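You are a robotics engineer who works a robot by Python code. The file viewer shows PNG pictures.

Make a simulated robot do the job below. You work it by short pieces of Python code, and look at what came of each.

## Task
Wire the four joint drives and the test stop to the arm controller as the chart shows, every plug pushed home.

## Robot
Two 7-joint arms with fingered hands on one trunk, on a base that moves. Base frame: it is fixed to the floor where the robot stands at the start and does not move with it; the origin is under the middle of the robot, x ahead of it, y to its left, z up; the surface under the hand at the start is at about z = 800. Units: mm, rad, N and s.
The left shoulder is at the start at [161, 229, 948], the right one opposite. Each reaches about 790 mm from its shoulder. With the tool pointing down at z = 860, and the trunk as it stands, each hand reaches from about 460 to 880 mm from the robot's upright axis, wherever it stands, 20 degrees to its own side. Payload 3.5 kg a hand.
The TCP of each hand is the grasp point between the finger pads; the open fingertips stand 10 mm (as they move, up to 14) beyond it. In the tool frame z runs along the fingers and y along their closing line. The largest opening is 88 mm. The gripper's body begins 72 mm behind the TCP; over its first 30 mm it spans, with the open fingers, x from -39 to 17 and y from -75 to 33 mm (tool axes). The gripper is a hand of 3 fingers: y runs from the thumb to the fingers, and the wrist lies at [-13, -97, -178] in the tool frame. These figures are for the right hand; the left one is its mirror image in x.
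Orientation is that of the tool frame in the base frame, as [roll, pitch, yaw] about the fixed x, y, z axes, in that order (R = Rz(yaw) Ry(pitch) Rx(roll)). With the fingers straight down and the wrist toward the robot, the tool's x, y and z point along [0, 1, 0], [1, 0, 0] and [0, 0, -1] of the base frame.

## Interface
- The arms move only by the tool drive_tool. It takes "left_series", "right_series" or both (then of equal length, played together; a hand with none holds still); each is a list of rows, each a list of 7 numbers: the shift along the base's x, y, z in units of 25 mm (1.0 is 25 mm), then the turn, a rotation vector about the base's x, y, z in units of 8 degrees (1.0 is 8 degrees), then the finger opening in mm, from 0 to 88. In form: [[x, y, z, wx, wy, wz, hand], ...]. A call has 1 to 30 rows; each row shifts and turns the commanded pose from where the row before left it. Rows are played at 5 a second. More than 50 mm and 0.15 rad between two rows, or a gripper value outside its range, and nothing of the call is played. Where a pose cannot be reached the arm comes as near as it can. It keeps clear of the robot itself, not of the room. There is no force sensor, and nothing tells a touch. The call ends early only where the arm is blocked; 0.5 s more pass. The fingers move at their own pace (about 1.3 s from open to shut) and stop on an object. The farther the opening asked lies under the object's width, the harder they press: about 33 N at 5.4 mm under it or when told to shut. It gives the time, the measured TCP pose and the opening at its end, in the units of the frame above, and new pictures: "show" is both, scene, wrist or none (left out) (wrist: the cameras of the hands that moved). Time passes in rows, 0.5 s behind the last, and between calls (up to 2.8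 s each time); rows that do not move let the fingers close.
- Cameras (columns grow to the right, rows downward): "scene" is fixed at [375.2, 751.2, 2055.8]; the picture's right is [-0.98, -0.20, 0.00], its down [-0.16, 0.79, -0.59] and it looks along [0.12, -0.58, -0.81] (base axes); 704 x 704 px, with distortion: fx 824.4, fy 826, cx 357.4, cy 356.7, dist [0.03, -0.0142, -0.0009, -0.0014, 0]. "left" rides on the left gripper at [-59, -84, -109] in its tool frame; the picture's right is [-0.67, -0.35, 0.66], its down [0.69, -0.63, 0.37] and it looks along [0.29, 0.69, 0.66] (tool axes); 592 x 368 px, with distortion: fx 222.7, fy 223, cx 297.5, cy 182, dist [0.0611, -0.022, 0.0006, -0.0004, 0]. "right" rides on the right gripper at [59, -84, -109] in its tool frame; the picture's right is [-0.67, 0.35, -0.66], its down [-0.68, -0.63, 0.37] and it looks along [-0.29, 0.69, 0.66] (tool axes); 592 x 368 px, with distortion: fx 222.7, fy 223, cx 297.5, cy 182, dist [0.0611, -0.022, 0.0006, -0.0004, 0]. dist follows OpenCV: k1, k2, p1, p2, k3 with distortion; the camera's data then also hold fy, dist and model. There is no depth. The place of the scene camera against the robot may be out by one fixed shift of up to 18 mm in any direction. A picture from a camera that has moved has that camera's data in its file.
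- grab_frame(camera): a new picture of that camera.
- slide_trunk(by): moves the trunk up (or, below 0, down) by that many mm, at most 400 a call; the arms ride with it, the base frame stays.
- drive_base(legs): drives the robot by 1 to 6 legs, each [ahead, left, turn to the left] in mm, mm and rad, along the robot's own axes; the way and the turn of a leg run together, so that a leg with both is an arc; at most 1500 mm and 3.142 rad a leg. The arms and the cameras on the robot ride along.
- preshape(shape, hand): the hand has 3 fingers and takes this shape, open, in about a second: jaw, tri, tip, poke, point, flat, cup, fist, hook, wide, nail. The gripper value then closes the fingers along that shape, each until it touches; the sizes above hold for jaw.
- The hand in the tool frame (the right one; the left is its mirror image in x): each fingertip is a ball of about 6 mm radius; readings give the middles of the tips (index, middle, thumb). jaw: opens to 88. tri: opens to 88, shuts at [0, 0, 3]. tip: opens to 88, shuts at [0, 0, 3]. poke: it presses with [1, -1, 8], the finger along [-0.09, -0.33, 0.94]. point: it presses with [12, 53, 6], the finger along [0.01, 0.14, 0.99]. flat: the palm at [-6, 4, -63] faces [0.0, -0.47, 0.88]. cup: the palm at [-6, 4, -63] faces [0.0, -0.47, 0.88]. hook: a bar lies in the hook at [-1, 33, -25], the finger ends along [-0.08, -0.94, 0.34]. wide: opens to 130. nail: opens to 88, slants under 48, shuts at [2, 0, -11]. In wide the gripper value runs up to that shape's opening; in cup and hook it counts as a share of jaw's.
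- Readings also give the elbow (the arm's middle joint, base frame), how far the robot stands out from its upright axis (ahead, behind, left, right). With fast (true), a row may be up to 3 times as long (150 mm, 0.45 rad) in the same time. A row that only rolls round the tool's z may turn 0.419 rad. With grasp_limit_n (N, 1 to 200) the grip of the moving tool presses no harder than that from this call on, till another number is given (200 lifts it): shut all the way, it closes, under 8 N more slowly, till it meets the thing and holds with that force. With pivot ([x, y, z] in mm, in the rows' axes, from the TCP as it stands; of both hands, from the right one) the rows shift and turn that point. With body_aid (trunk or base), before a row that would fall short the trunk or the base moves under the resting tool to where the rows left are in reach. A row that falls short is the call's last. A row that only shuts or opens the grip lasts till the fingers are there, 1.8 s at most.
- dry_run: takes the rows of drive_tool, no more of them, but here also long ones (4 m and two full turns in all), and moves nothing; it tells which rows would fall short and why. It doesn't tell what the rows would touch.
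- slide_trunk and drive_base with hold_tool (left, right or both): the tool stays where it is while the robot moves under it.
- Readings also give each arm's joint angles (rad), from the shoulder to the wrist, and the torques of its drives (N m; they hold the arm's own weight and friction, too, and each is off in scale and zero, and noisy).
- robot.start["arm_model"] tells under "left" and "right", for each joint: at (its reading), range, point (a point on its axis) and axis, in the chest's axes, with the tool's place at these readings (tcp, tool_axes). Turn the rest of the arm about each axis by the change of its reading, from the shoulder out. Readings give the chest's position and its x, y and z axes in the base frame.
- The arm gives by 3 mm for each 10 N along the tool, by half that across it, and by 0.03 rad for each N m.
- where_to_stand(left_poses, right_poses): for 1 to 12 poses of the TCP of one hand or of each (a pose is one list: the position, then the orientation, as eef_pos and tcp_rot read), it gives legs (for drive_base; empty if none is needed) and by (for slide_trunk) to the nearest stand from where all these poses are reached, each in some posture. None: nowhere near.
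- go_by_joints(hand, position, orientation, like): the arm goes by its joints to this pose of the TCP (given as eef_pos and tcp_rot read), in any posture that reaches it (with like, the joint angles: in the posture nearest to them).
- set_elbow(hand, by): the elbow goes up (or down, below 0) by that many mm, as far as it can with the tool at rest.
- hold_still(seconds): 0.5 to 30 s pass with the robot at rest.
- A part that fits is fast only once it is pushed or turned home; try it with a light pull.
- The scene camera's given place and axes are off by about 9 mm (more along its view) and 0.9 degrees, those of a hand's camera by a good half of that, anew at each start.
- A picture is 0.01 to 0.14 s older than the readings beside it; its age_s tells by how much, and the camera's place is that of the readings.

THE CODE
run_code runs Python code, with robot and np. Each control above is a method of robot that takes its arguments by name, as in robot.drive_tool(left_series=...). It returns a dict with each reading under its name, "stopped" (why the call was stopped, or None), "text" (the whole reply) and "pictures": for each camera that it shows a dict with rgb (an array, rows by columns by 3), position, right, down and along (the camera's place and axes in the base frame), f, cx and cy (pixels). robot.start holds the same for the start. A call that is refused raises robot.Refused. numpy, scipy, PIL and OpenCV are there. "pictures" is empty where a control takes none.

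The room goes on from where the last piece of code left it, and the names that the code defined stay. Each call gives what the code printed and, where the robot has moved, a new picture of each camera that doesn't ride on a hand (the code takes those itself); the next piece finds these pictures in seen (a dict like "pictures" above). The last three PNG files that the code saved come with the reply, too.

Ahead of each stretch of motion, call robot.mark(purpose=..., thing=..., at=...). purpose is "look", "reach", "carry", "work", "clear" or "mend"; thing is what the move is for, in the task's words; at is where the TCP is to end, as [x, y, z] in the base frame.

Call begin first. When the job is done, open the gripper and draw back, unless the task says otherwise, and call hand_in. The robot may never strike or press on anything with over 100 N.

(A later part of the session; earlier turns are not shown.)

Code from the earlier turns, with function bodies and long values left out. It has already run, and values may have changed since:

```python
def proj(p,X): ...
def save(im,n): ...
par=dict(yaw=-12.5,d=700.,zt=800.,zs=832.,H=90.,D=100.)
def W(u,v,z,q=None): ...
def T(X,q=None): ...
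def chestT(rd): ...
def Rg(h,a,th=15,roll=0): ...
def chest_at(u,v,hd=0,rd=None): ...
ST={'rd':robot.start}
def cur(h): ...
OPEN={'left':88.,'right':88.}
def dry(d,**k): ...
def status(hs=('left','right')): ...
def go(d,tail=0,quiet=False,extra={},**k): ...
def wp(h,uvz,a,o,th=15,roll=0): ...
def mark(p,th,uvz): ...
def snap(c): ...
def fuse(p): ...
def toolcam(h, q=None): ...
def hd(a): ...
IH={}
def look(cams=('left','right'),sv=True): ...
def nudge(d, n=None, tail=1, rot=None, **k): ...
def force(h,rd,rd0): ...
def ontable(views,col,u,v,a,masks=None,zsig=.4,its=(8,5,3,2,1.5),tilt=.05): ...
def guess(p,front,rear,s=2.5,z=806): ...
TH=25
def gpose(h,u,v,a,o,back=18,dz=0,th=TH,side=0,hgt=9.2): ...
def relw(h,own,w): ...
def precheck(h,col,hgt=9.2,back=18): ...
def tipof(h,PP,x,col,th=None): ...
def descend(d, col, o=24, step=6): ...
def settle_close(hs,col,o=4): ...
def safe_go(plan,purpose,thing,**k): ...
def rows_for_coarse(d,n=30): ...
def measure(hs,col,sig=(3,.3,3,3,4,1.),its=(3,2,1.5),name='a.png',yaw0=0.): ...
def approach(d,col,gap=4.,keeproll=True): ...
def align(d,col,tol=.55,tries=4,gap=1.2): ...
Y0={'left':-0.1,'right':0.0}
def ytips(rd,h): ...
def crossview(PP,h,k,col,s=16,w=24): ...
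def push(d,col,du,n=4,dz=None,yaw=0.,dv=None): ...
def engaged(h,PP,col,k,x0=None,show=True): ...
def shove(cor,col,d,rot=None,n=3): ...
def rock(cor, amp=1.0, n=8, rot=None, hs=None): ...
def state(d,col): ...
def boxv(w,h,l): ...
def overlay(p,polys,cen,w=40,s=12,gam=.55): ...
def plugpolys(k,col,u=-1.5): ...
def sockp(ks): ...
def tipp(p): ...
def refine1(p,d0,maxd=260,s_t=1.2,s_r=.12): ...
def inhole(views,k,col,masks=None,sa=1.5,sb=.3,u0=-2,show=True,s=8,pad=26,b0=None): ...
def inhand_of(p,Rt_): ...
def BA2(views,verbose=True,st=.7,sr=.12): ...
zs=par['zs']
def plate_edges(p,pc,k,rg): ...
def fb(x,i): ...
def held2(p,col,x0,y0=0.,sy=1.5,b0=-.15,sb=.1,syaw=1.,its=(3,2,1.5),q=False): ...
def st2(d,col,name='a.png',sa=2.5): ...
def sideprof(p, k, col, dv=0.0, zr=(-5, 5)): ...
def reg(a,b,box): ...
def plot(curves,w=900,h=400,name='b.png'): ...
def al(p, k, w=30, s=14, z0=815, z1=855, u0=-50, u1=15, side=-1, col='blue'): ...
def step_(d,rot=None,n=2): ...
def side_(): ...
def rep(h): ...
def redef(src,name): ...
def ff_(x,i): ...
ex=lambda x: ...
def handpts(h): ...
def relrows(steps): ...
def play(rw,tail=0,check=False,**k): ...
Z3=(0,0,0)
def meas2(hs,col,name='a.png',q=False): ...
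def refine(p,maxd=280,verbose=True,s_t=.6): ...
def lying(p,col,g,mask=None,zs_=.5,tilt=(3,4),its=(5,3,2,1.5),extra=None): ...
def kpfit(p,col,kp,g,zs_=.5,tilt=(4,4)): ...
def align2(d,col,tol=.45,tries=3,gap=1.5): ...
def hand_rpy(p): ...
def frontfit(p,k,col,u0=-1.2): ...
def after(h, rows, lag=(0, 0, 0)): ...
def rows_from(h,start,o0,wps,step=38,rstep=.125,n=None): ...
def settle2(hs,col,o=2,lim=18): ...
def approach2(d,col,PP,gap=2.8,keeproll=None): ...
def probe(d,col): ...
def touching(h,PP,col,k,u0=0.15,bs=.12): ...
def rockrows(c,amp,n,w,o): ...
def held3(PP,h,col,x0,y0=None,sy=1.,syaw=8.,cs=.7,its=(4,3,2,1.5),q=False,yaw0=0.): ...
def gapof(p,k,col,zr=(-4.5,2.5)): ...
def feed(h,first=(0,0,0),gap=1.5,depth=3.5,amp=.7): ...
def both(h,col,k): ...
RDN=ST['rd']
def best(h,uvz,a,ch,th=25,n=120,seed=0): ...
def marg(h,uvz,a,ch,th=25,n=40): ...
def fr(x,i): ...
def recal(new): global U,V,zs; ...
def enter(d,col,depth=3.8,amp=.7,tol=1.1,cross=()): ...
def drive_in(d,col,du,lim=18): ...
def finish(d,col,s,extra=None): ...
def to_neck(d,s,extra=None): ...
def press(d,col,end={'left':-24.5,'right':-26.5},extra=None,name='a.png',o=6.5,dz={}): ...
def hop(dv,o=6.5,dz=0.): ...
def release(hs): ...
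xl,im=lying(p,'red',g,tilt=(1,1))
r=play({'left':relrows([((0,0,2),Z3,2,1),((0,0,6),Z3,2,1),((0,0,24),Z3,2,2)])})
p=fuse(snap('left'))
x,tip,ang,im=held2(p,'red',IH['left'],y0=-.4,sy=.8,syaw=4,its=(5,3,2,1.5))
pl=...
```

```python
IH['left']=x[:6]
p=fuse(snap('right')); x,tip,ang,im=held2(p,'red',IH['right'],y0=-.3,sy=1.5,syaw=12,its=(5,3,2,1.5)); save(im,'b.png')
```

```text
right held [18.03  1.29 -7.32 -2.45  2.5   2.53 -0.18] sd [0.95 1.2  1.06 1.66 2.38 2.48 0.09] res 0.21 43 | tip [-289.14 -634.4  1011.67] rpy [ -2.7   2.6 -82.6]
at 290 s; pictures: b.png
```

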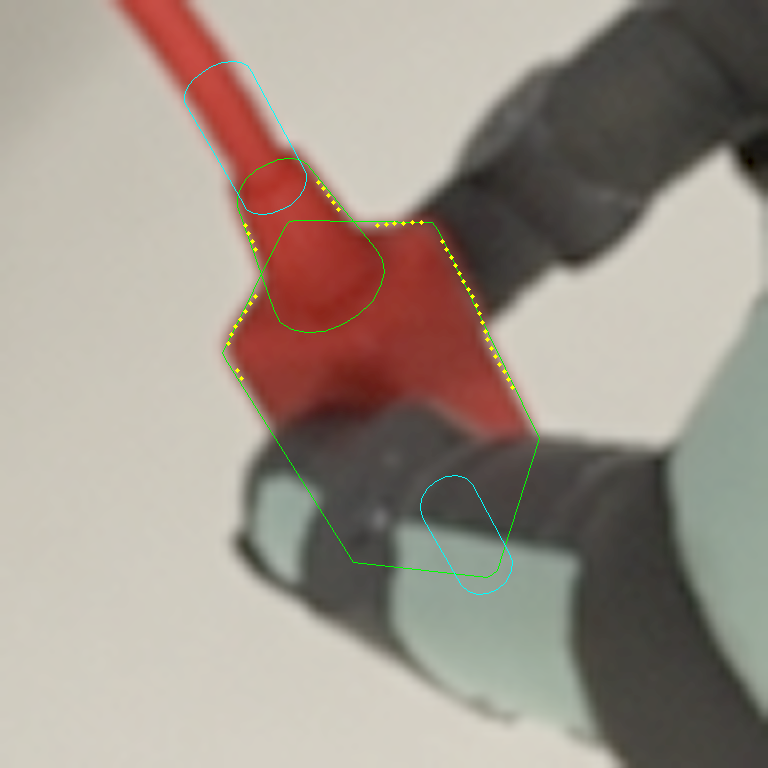

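```python
IH['right']=x[:6]
mark('carry','red lead for controller D to wrist power',(-88,-31,875))
r=go(pl,step=30,rstep=.11)
for h in ('left','right'): print(h,r[h+'_gripper_width'],r[h+'_fingertips'])
print(r['robot x, y, heading'],T([*r['robot x, y, heading'][:2],0]), np.degrees(r['robot x, y, heading'][2])-par['yaw'])
PP=look()
```

```text
left T [-88.9 -29.2 872.9] open 9.7 elbow [-314.  311. 1056.] q [ 1.6   0.82 -1.25  1.6   1.71 -0.9  -0.35]
right T [-107.9 -178.6  884.5] open 8.5 elbow [-376. -483. 1018.] q [ 1.26  1.09 -0.86  1.83  1.71 -1.1  -0.32]
  err left [-0.9  1.8 -2.1] [ 0.3  0.2 -0.2]
  err right [ 0.1 -0.6 -0.5] [0.1 0.1 0.1]
left 9.7 [[-1.5, 7.7, 3.0], [6.4, -1.5, -48.5], [0.9, -12.7, 1.6]]
right 8.5 [[1.9, 9.4, 3.1], [-7.4, -3.0, -49.9], [1.0, -12.4, 2.8]]
[-23.7, -35.4, -0.237] [-696.04  -39.96    0.  ] -0.04890333763755095
at 295 s; pictures: scene, left.png, right.png
```

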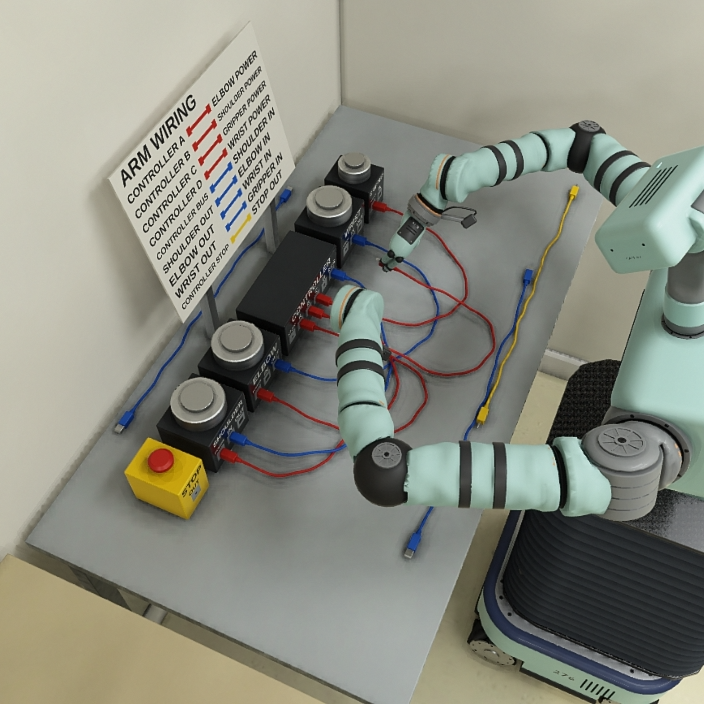

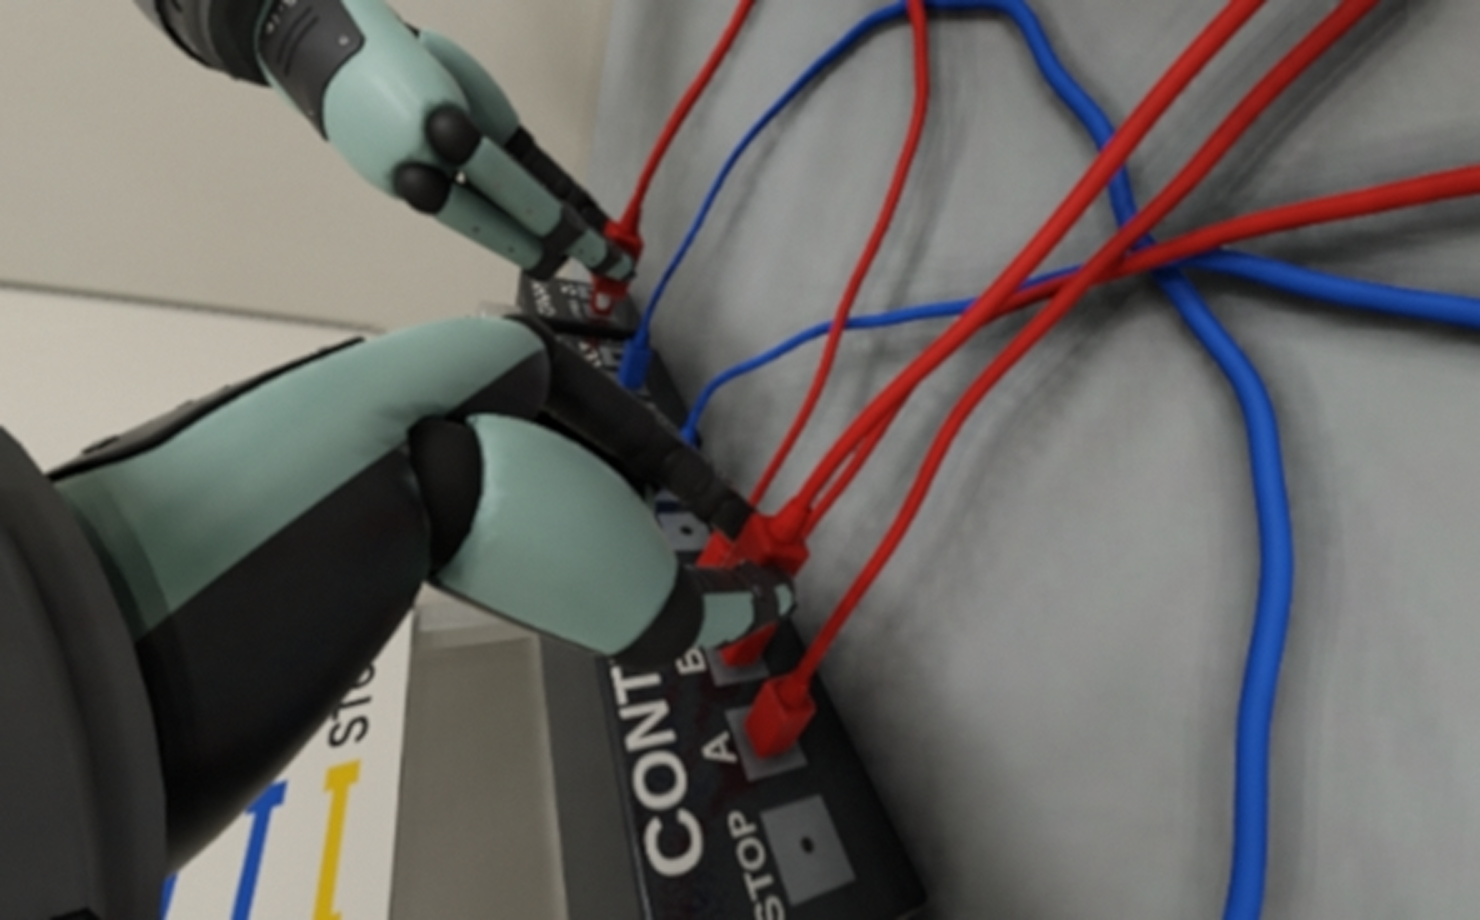

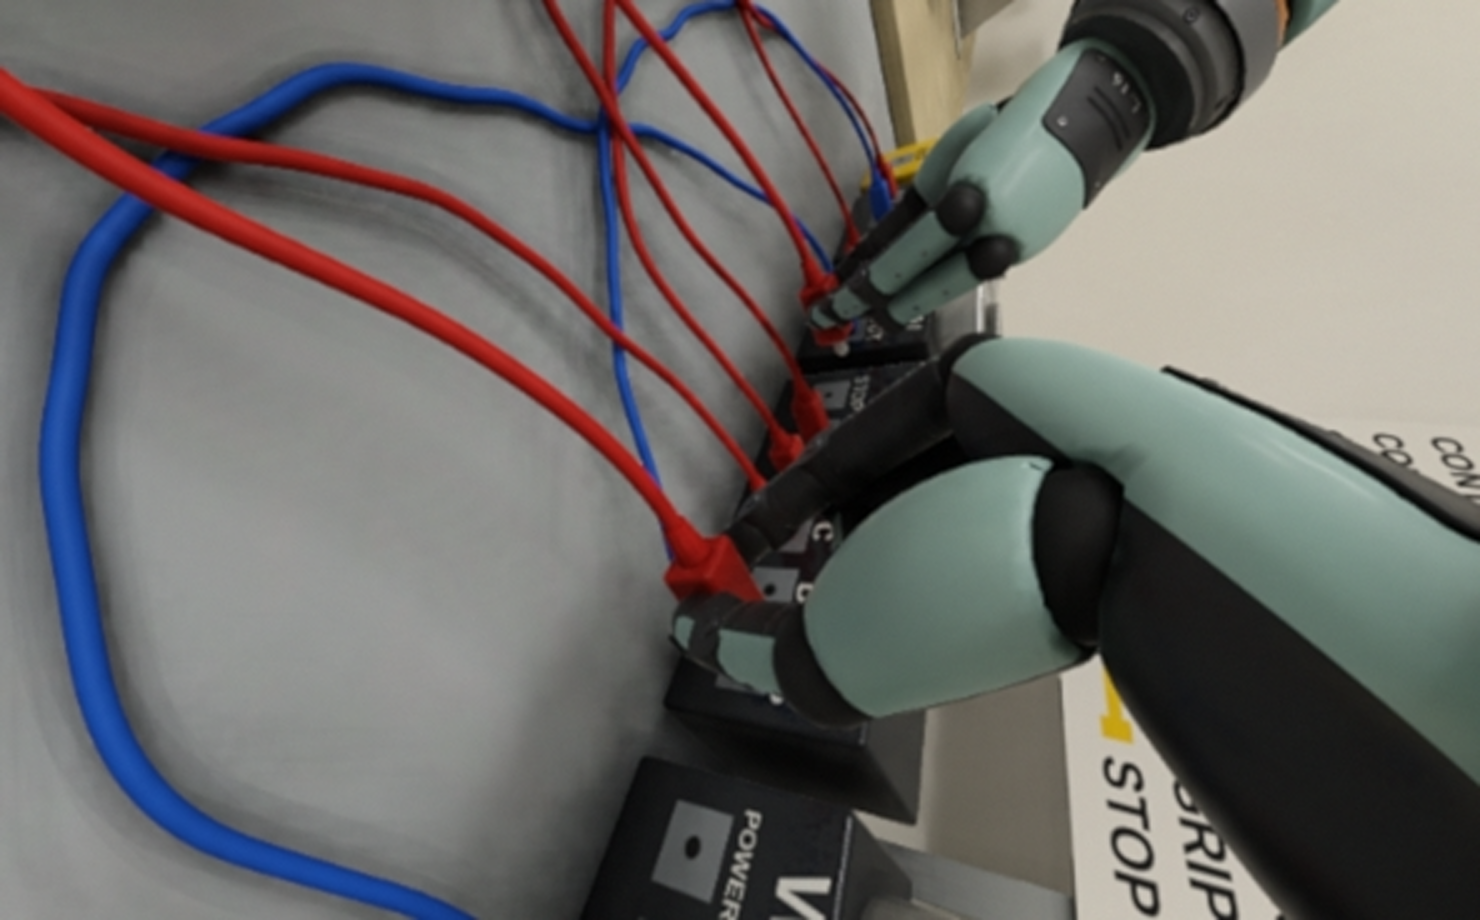

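```python
ch=chestT(ST['rd'])
for h,k in (('left','D'),('right','WP')):
    print(h,k,marg(h,(-12,par['v_'+k],840),0,ch), '| moved',marg(h,(-12,par['v_'+k],840),0,chest_at(-696,-130,0,RDN)))
dry({'left':[wp('left',(-45,par['v_D'],850),hd(0),2,TH),wp('left',(-10,par['v_D'],840),hd(0),2,TH)],'right':[wp('right',(-75,-265,870),hd(-8),2,TH)]})
for c in PP: refine(PP[c])
for h in ('left','right'):
    x,tip,ang,im=held3(PP,h,'red',IH[h],sy=.8,syaw=5); save(im,h+'.png'); IH[h]=x[:6]
```

```text
left D (np.float64(0.7241389775017868), array([ 1.67,  0.32, -1.22,  0.81,  1.9 , -0.9 , -0.77]), array([-291.36,  164.26, 1029.38])) | moved (np.float64(0.9539773196432351), array([ 1.53,  0.55, -1.11,  1.03,  1.89, -0.98, -0.8 ]), array([-301.77,  152.8 , 1016.51]))
right WP (np.float64(1.0601195262023657), array([ 1.15,  0.66, -0.37,  1.15,  1.78, -1.52, -0.92]), array([-344.68, -394.23,  940.79])) | moved (np.float64(1.0478931369502358), array([ 1.33,  0.65, -0.77,  1.13,  1.81, -1.21, -0.85]), array([-323.99, -459.82,  979.41]))
5 rows: every row is in reach
left fingertips at the last pose, as now bent (base frame): [[622.0, -282.0, 838.0], [610.0, -269.0, 888.0], [628.0, -262.0, 840.0]]
right fingertips at the last pose, as now bent (base frame): [[530.0, -390.0, 866.0], [513.0, -395.0, 918.0], [523.0, -409.0, 867.0]]
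left refined [-0.01 -0.42  0.75] [-0.01 -0.05 -0.05] n 143 / 150 ['A', 'B', 'CS', 'D'] res 0.12 [113, 113, 113, 113, 113]
right refined [0.38 0.09 0.02] [ 0.02 -0.03 -0.03] n 117 / 128 ['BUS', 'D', 'WP'] res 0.08 [100, 100, 100, 100, 100]
left held3 [20.22 -0.18 -4.97  4.42 -2.94 -4.22 -0.08  0.1   0.1  -0.26 -0.72] sd [0.39 0.47 0.4  1.75 0.54 0.75] res 0.27 [33, 31] | y 1.31 tip [-59.76 -29.24 868.63] rpy [ 4.7 -2.8 -4.5]
right held3 [18.95 -0.03 -4.45 -1.33 -3.85  0.75 -0.13 -0.2  -0.21  0.01 -0.53] sd [0.39 0.41 0.37 1.52 0.46 0.56] res 0.25 [50, 34] | y -0.28 tip [ -79.47 -182.89  880.68] rpy [-1.2 -3.7 -7.1]
at 295 s; pictures: scene, left.png, right.png
```

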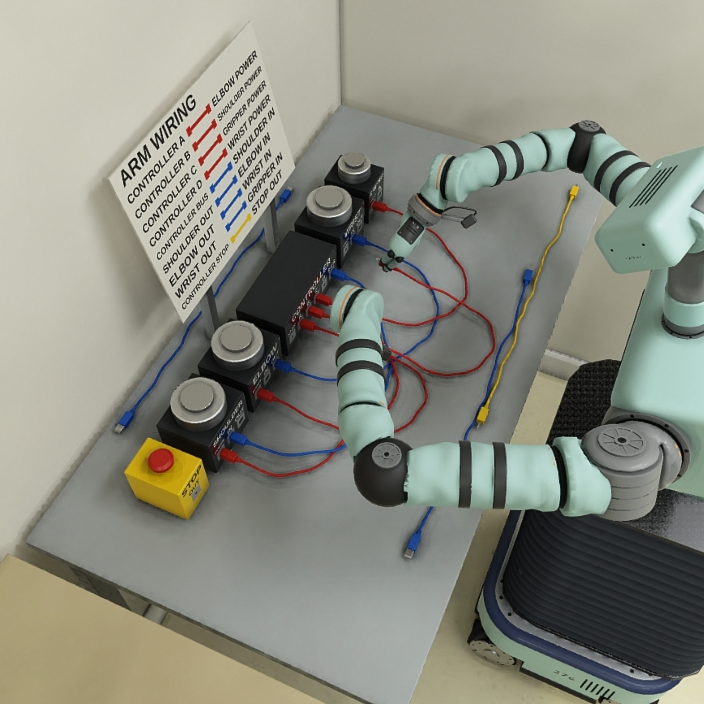

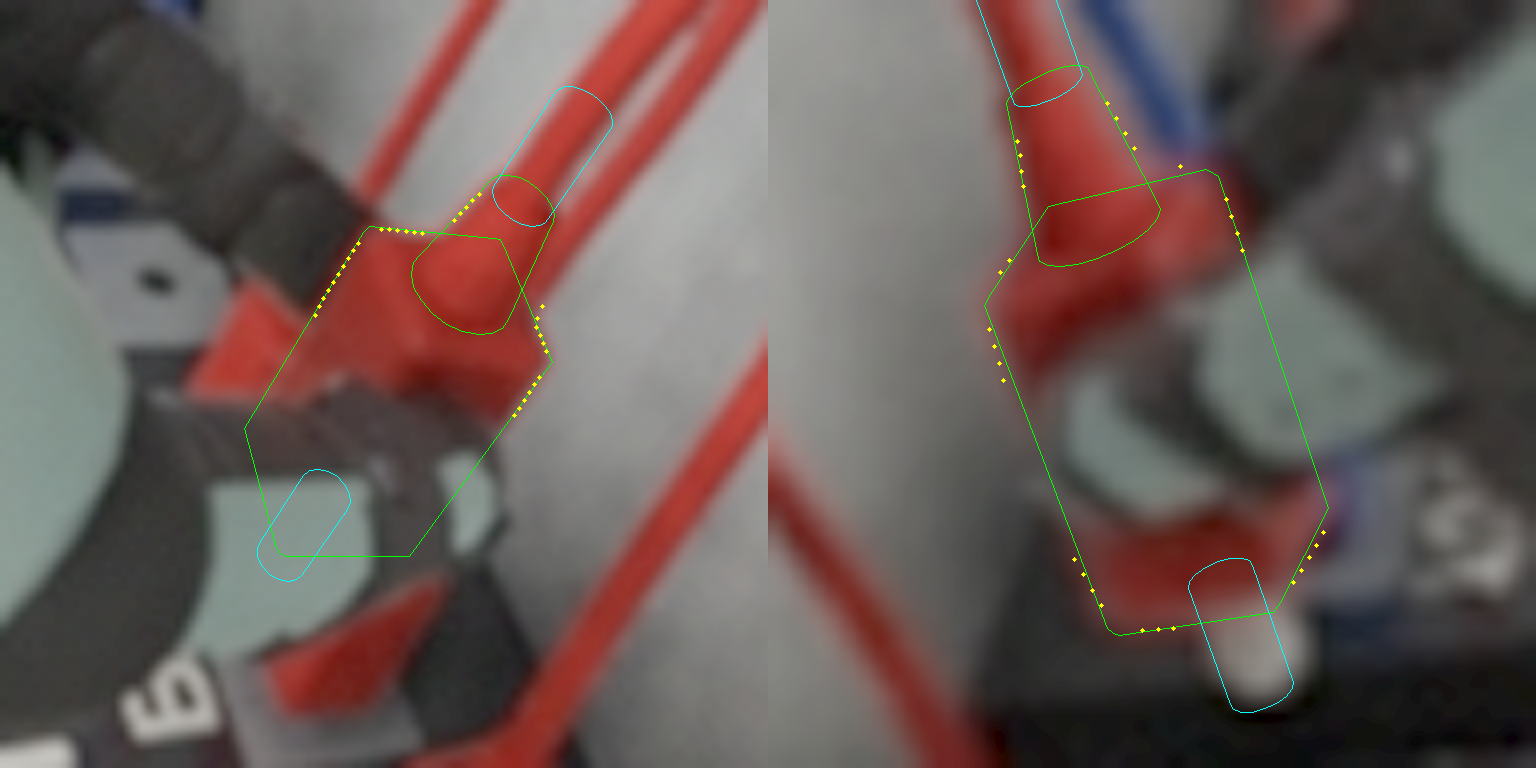

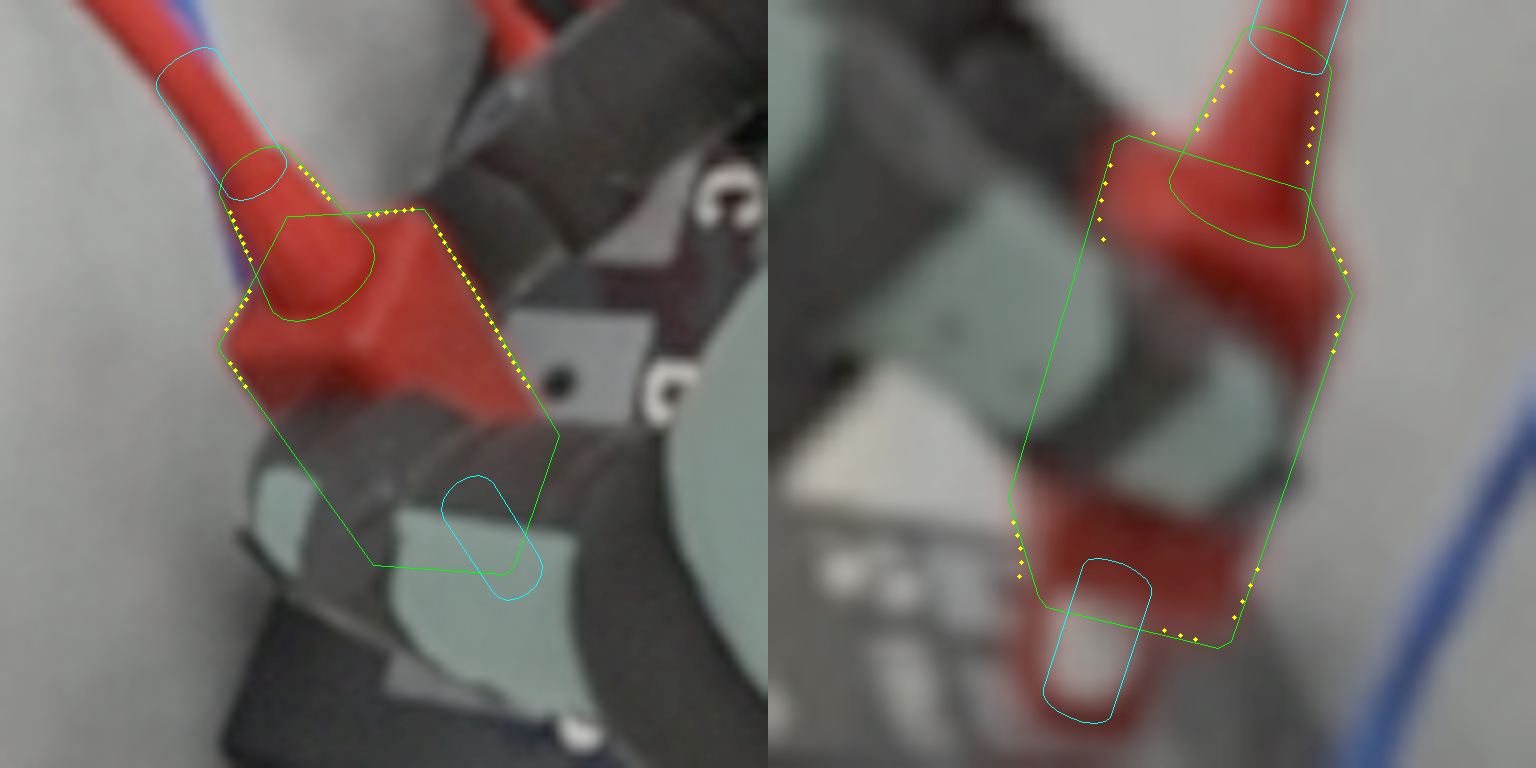

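```python
tc=toolcam('right')
def seen_from(h,uvz,a,pts,th=25):
    R=Rg(h,hd(a),th); t=W(*uvz); return np.array([proj(toolcam(h),R.T@(W(*q)-t)) for q in pts])*2.5
pts=[(-3,par['v_D'],zs),(-13,par['v_D'],zs),(-45,par['v_D'],zs)]
for c,a in [((-62,-272,872),-8),((-50,-262,868),0),((-50,-262,868),-10),((-48,-255,865),-15),((-45,-288,850),-5),((-45,-288,850),-12)]:
    print(c,a,seen_from('right',c,a,pts).round(0).tolist())
```

```text
(-62, -272, 872) -8 [[806.0, 375.0], [800.0, 359.0], [778.0, 304.0]]
(-50, -262, 868) 0 [[810.0, 409.0], [804.0, 392.0], [785.0, 332.0]]
(-50, -262, 868) -10 [[799.0, 358.0], [792.0, 341.0], [767.0, 281.0]]
(-48, -255, 865) -15 [[793.0, 339.0], [785.0, 322.0], [756.0, 260.0]]
(-45, -288, 850) -5 [[849.0, 339.0], [844.0, 321.0], [826.0, 258.0]]
(-45, -288, 850) -12 [[840.0, 297.0], [834.0, 279.0], [812.0, 214.0]]
at 295 s; pictures: none, as the robot has not moved
```

```python
pl={'left':[wp('left',(-62,-100,868),hd(0),2,TH),wp('left',(-43,par['v_D'],zs+5.3),hd(0),2,TH)],'right':[wp('right',(-52,-262,868),hd(-8),2,TH)]}
r=safe_go(pl,'carry','red lead to controller D',step=22)
for h in ('left','right'): print(h,r[h+'_gripper_width'],r[h+'_fingertips'])
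PP=look()
for c in PP: refine(PP[c])
x,tip,ang,im=held3(PP,'left','red',IH['left'],sy=.8,syaw=5); save(im,'a.png')
x2,tip2,ang2,im2=held2(PP['left'],'red',x[:6],y0=Y0['left'],sy=.45)
```

```text
left T [ -42.6 -121.6  840.8] open 9.1 elbow [-289.  199. 1030.] q [ 1.63  0.44 -1.23  1.11  1.73 -0.89 -0.52]
right T [ -52.9 -262.3  867.6] open 8.5 elbow [-382. -485. 1010.] q [ 1.19  1.09 -0.78  1.51  1.94 -1.13 -0.74]
  err left [ 0.4 -0.7  0.2] [ 0.1  0.2 -0.2]
  err right [-0.9 -0.3 -0.4] [0.1 0.1 0.1]
left 9.1 [[-1.5, 7.7, 3.0], [6.4, -1.5, -48.5], [-1.2, -13.0, 2.8]]
right 8.5 [[1.9, 9.4, 3.1], [-7.4, -3.0, -49.9], [2.2, -12.1, 2.9]]
left refined [-0.28 -0.37  0.05] [ 0.02  0.01 -0.04] n 68 / 71 ['B', 'C', 'D'] res 0.13 [56, 56, 56, 56, 56]
right refined [ 0.51 -0.09 -0.29] [ 0.01  0.01 -0.08] n 148 / 154 ['BUS', 'D', 'WI', 'WO', 'WP'] res 0.11 [121, 121, 121, 121, 121]
left held3 [19.61  0.44 -5.5   1.65 -2.28 -1.49 -0.13 -0.01  0.02 -0.25 -0.73] sd [0.39 0.51 0.41 1.8  0.6  0.73] res 0.19 [42, 26] | y 0.95 tip [ -13.93 -121.06  835.76] rpy [ 1.7 -2.  -1.7]
left held [20.83 -0.31 -5.94 -0.02 -3.95 -0.15 -0.14] sd [0.45 0.55 0.52 1.9  1.07 0.95 0.08] res 0.17 41 | tip [ -12.73 -121.58  835.61] rpy [-0.  -3.7 -0.4]
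at 297 s; pictures: scene, left.png, right.png, a.png
```

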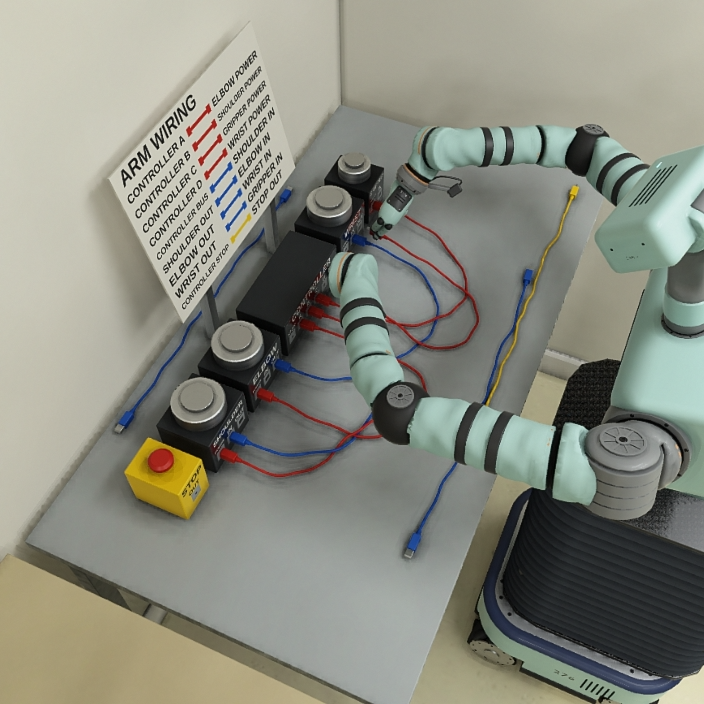

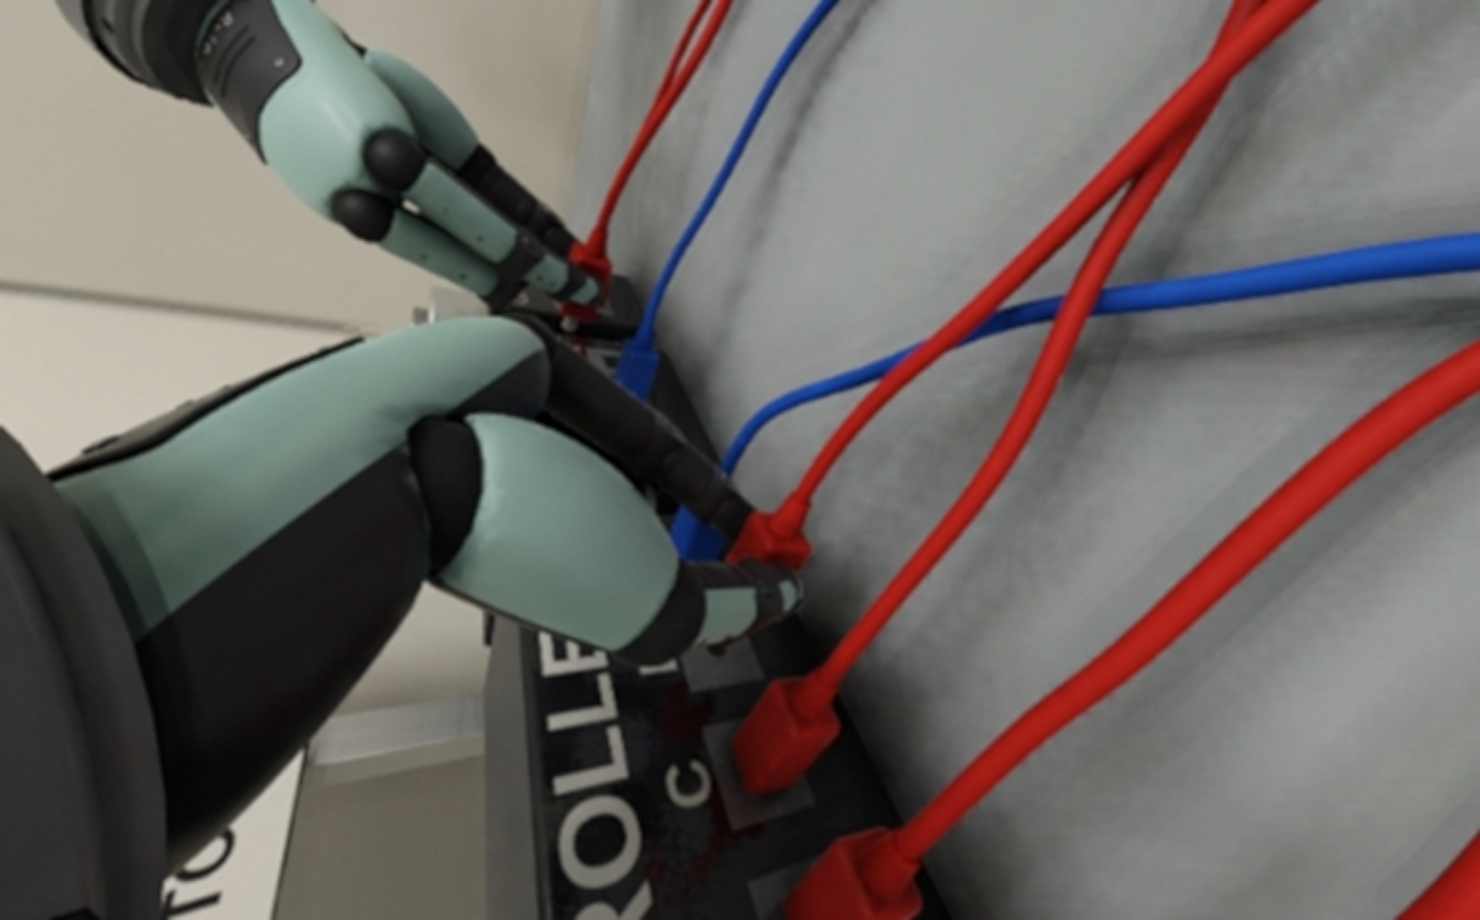

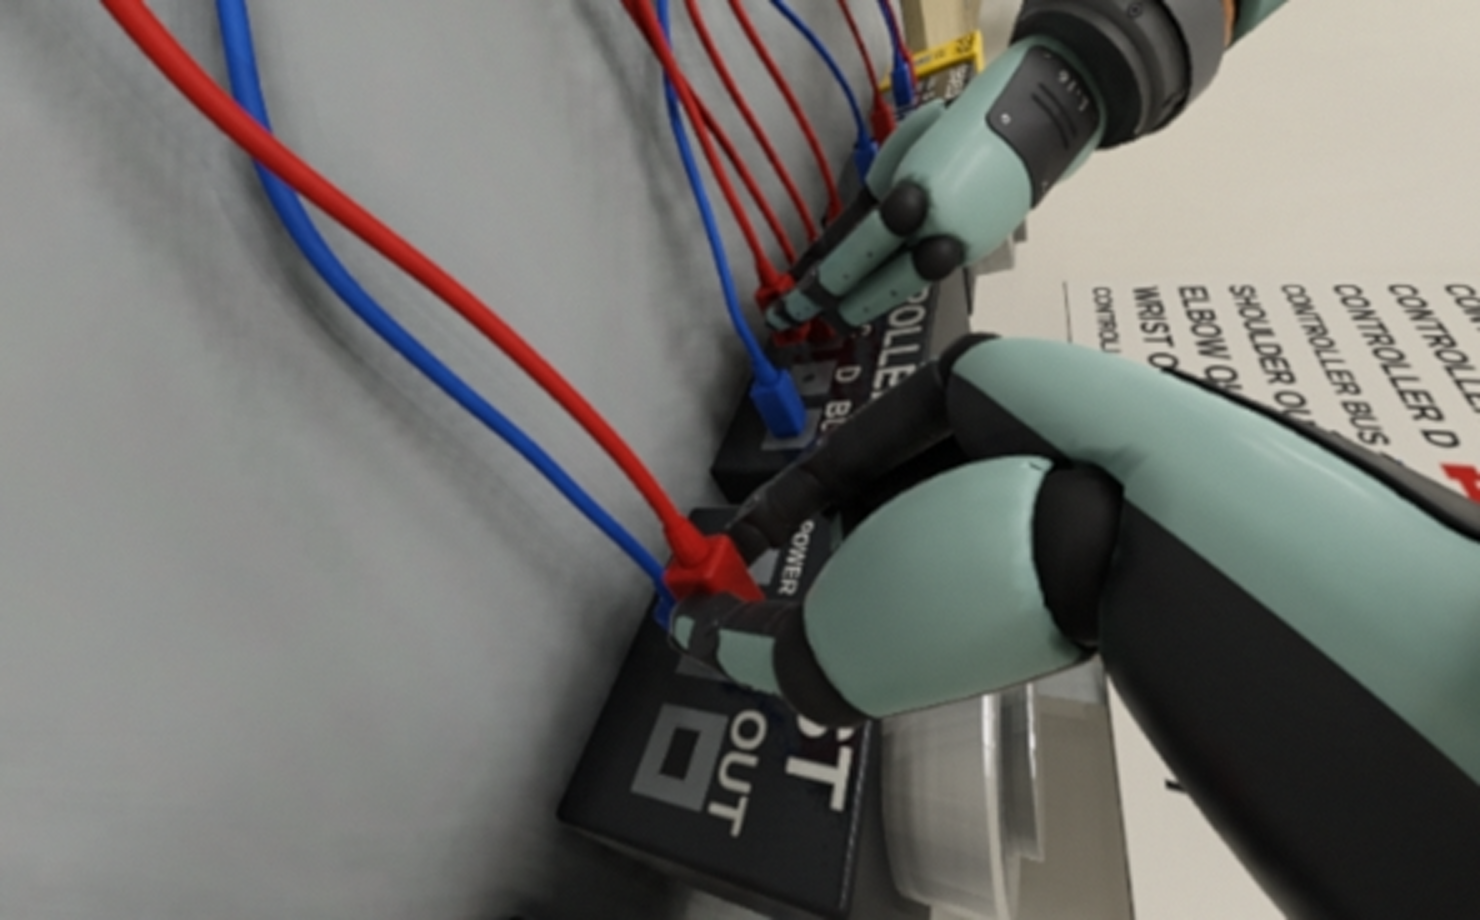

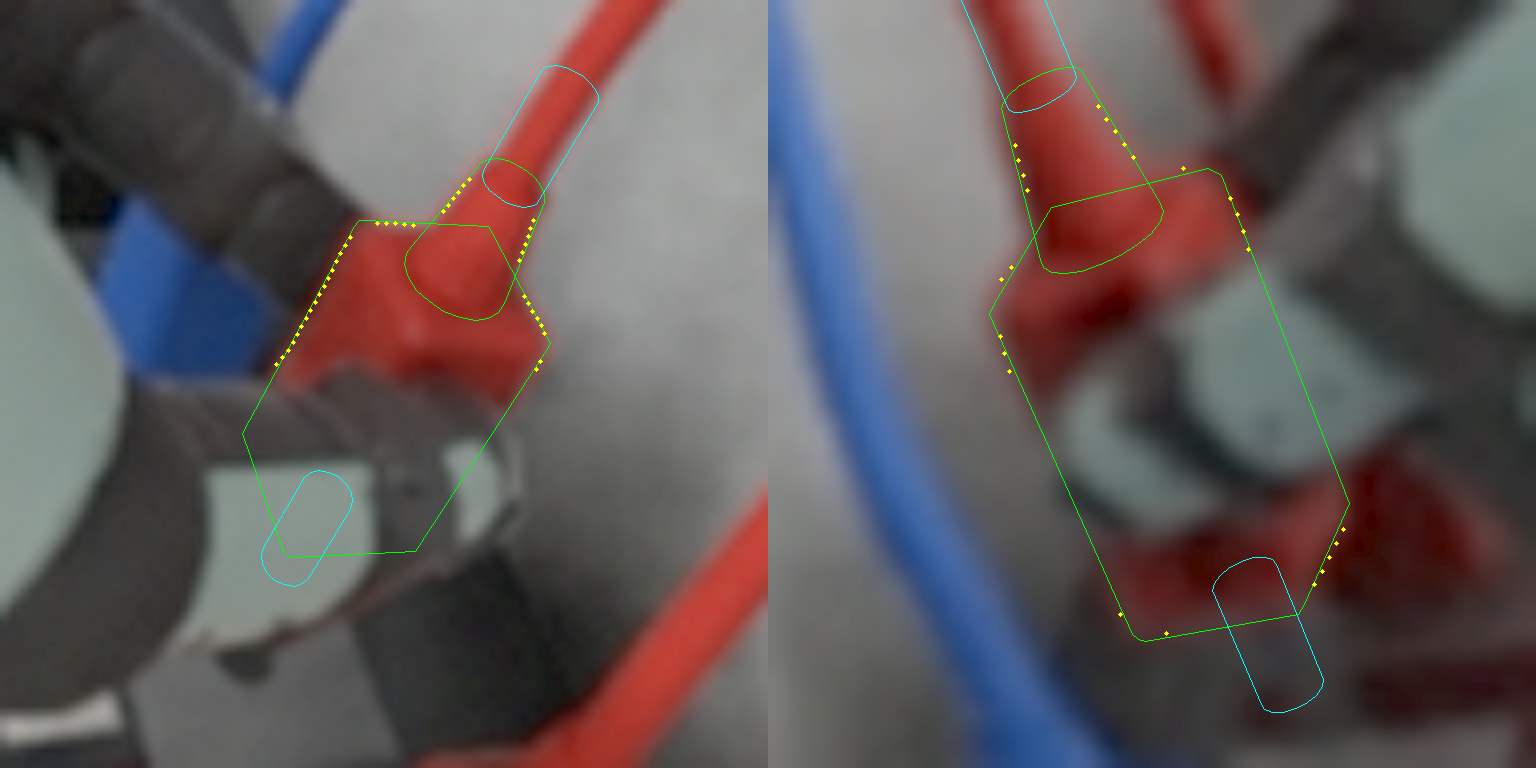

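```python
IH['left']=(x[:6]+x2[:6])/2
D={'left':'D'}
mark('work','red plug into controller D',(-26,par['v_D'],zs+5))
approach2(D,'red',PP)
o=enter(D,'red',cross=('left',))
```

```text
left D tip [-3.9  -0.21 -0.15] rpy [ 0.9 -0.2  0.3] in hand [20.2 -0.  -5.9  1.  -3.1 -0.7] plates 89 tips [-1.5, 7.7, 3.0] [-1.2, -13.0, 2.8]  (own [-3.46 -0.32 -0.12], two views [-4.34 -0.09 -0.17])
    left D tip [ 2.62 -1.06 -0.2 ] rpy [ 0.9  2.2 -0.3] F [ 2.9  0.7 -0.7] in hand [19.9 -0.5 -6.8  0.9 -0.9 -1.3 -0.1] tips [-1.5, 7.7, 3.0] [-1.2, -13.0, 2.8]
at 301 s; pictures: scene, a.png
```

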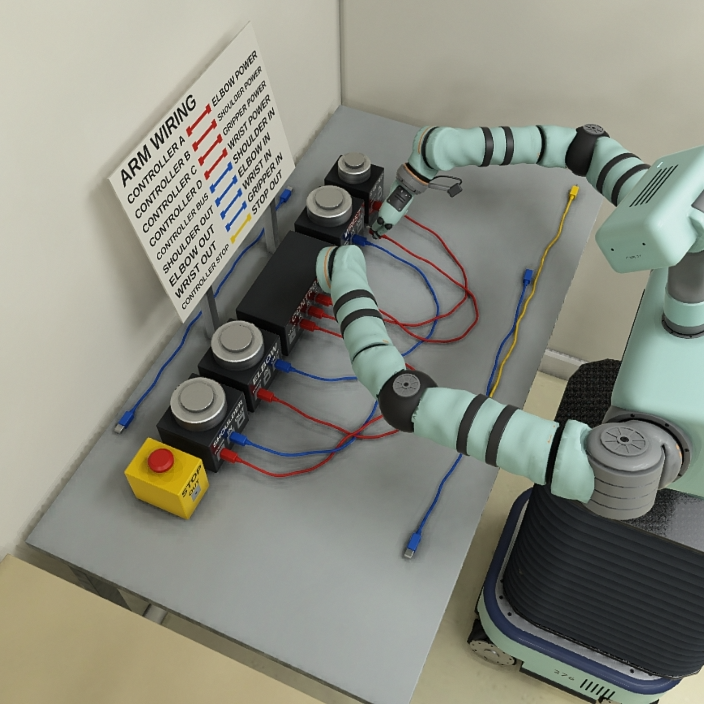

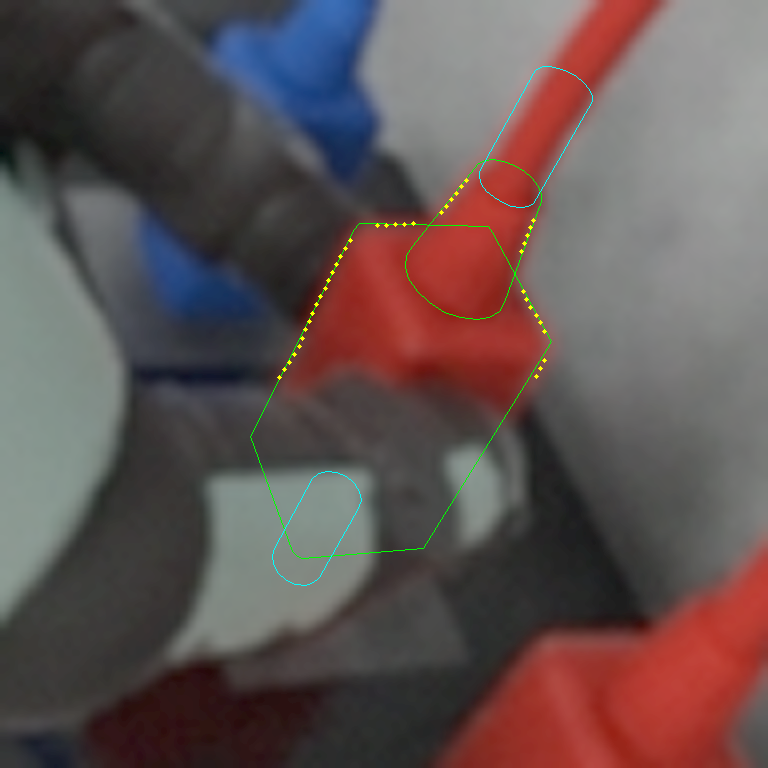

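```python
s=drive_in(D,'red',9.5)
```

```text
D in hole: face u -2.69 +-0.65 vz [-0.09  0.21] rpy [0.8 3.7 1.4] bias [-0.02] res 0.16 [46]
     left F [ 8.8  1.6 -1. ] tcp [ -19.1 -122.3  842.8] in hand [16.7  1.5 -6.2  0.9  0.7  2. ] y 0.94 tips [-1.5, 7.7, 3.0] [-2.4, -12.0, 0.9]
at 303 s; pictures: scene, a.png
```

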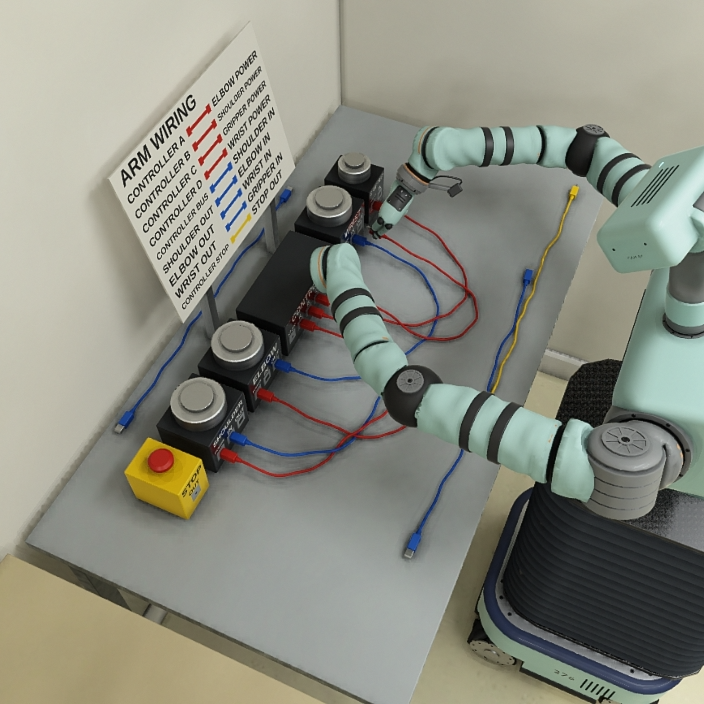

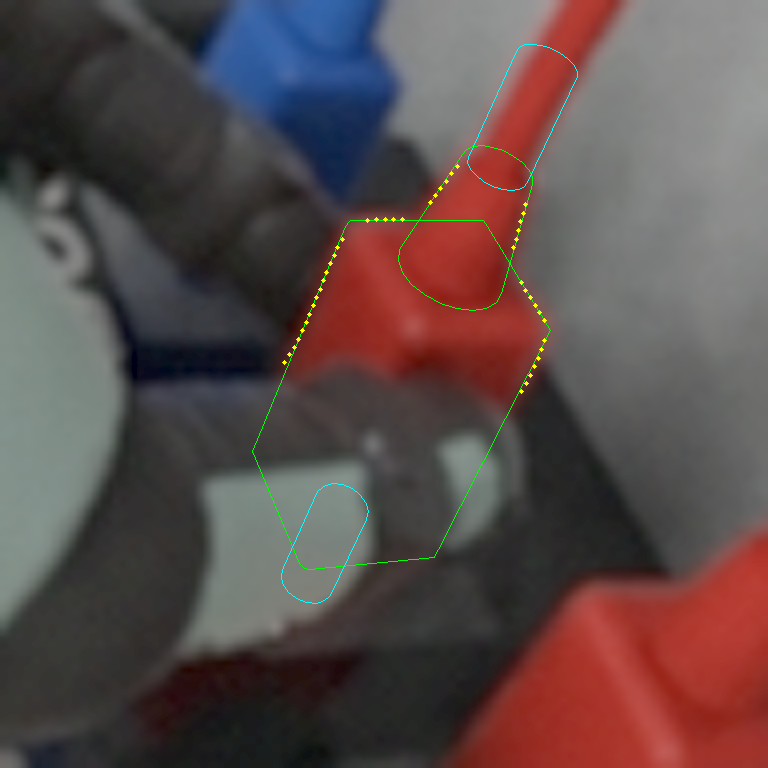

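```python
out=finish(D,'red',s); print(out)
```

```text
left at [ -39.7 -119.1  838.9] off [ 0.  -1.7 -0.3]
   F [24.6  0.2 -2.2] tcp [ -31.2 -123.4  841.2] [-3.1, 4.2, 3.5] [-4.6, -10.2, 2.1] 4.8
D in hole: face u -0.23 +-0.41 vz [-0.02  0.09] rpy [ 0.9 -0.4 -0.5] bias [-0.03] res 0.31 [28]
    gap D -1.03
{'left': np.float64(-0.22863132280051088)}
at 307 s; pictures: scene, b.png
```

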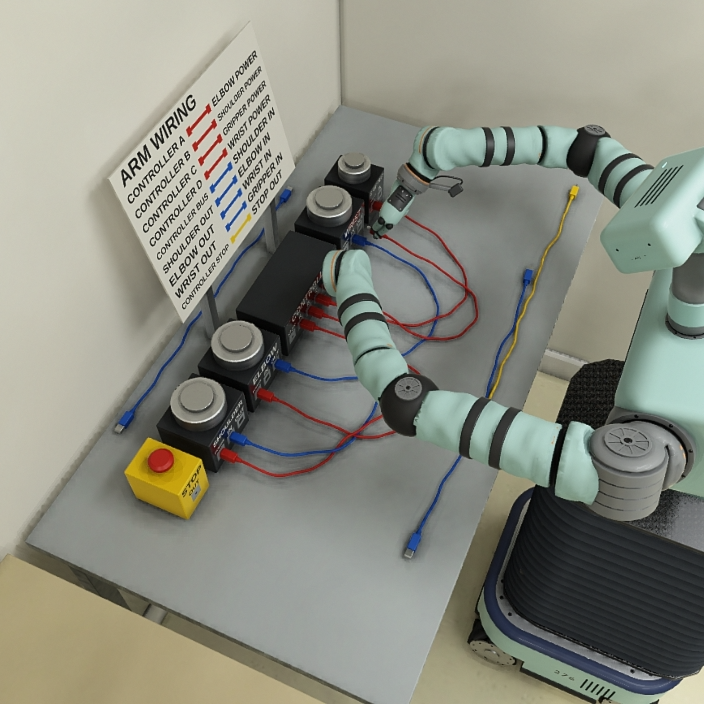

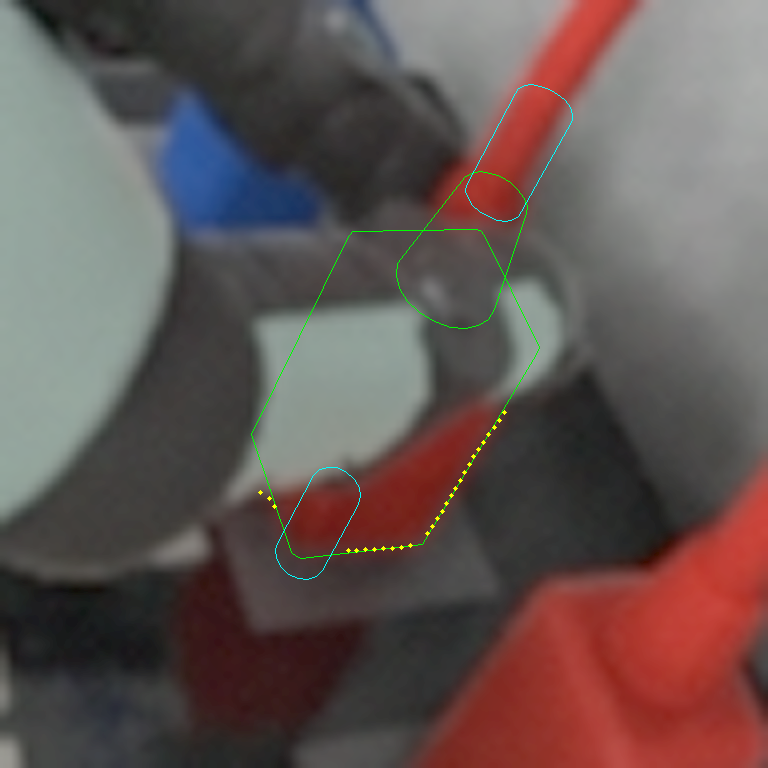

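```python
def release_to(rel_,plan,lag=(6,0,-1.5),wait=None,**k):
    rw={}
    for h,w in plan.items():
        if h in rel_:
            a=release([h])[h]; rw[h]=np.r_[a,rows_from(h,after(h,a,lag),24,w,**k)]
        else:
            rw[h]=np.r_[relrows([(Z3,Z3,OPEN[h],4 if wait is None else wait)]),rows_from(h,cur(h),OPEN[h],w,**k)]
    return rw
rw=release_to(['left'],{'left':[wp('left',(-52,-82,870),hd(8),24,TH)],'right':[wp('right',(-50,-232,862),hd(-2),2,TH),wp('right',(-42,par['v_WP'],zs+4.6),hd(0),2,TH)]},step=14)
print({h:len(x) for h,x in rw.items()})
mark('carry','red lead to wrist power',(-42,par['v_WP'],zs+4.6))
r=play(rw,check=True); status()
PP=look()
for c in PP: refine(PP[c])
x,tip,ang,im=held3(PP,'right','red',IH['right'],sy=.8,syaw=5); save(im,'a.png')
x2,tip2,ang2,im2=held2(PP['right'],'red',x[:6],y0=Y0['right'],sy=.45)
```

```text
{'left': 9, 'right': 10}
left T [-50.7 -79.4 870.2] open 24.7 elbow [-291.  244. 1061.] q [ 1.69  0.61 -1.31  1.35  1.59 -0.88 -0.17]
right T [ -40.3 -220.2  840.1] open 8.4 elbow [-364. -454.  993.] q [ 1.22  0.94 -0.79  1.38  1.96 -1.17 -0.9 ]
left refined [ 0.39 -0.22  0.47] [-0.01 -0.05 -0.04] n 99 / 103 ['A', 'B', 'C', 'D'] res 0.08 [82, 82, 82, 83, 82]
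right refined [-0.    0.   -0.29] [-0.01  0.04 -0.  ] n 64 / 72 ['BUS', 'WI', 'WP'] res 0.12 [54, 54, 54, 54, 54]
right held3 [19.43 -0.07 -3.23 -0.79 -5.06  1.21 -0.12 -0.12 -0.07  0.02 -0.33] sd [0.4  0.43 0.39 1.76 0.57 0.59] res 0.16 [49, 26] | y -0.48 tip [ -11.57 -220.81  837.53] rpy [-1.  -5.2  1.3]
right held [19.72 -0.22 -2.99 -0.44 -6.37  0.1  -0.13] sd [0.47 0.51 0.52 1.76 1.09 0.93 0.08] res 0.11 49 | tip [ -11.31 -221.15  838.  ] rpy [-0.7 -6.5  0.2]
at 310 s; pictures: scene, left.png, right.png, a.png
```

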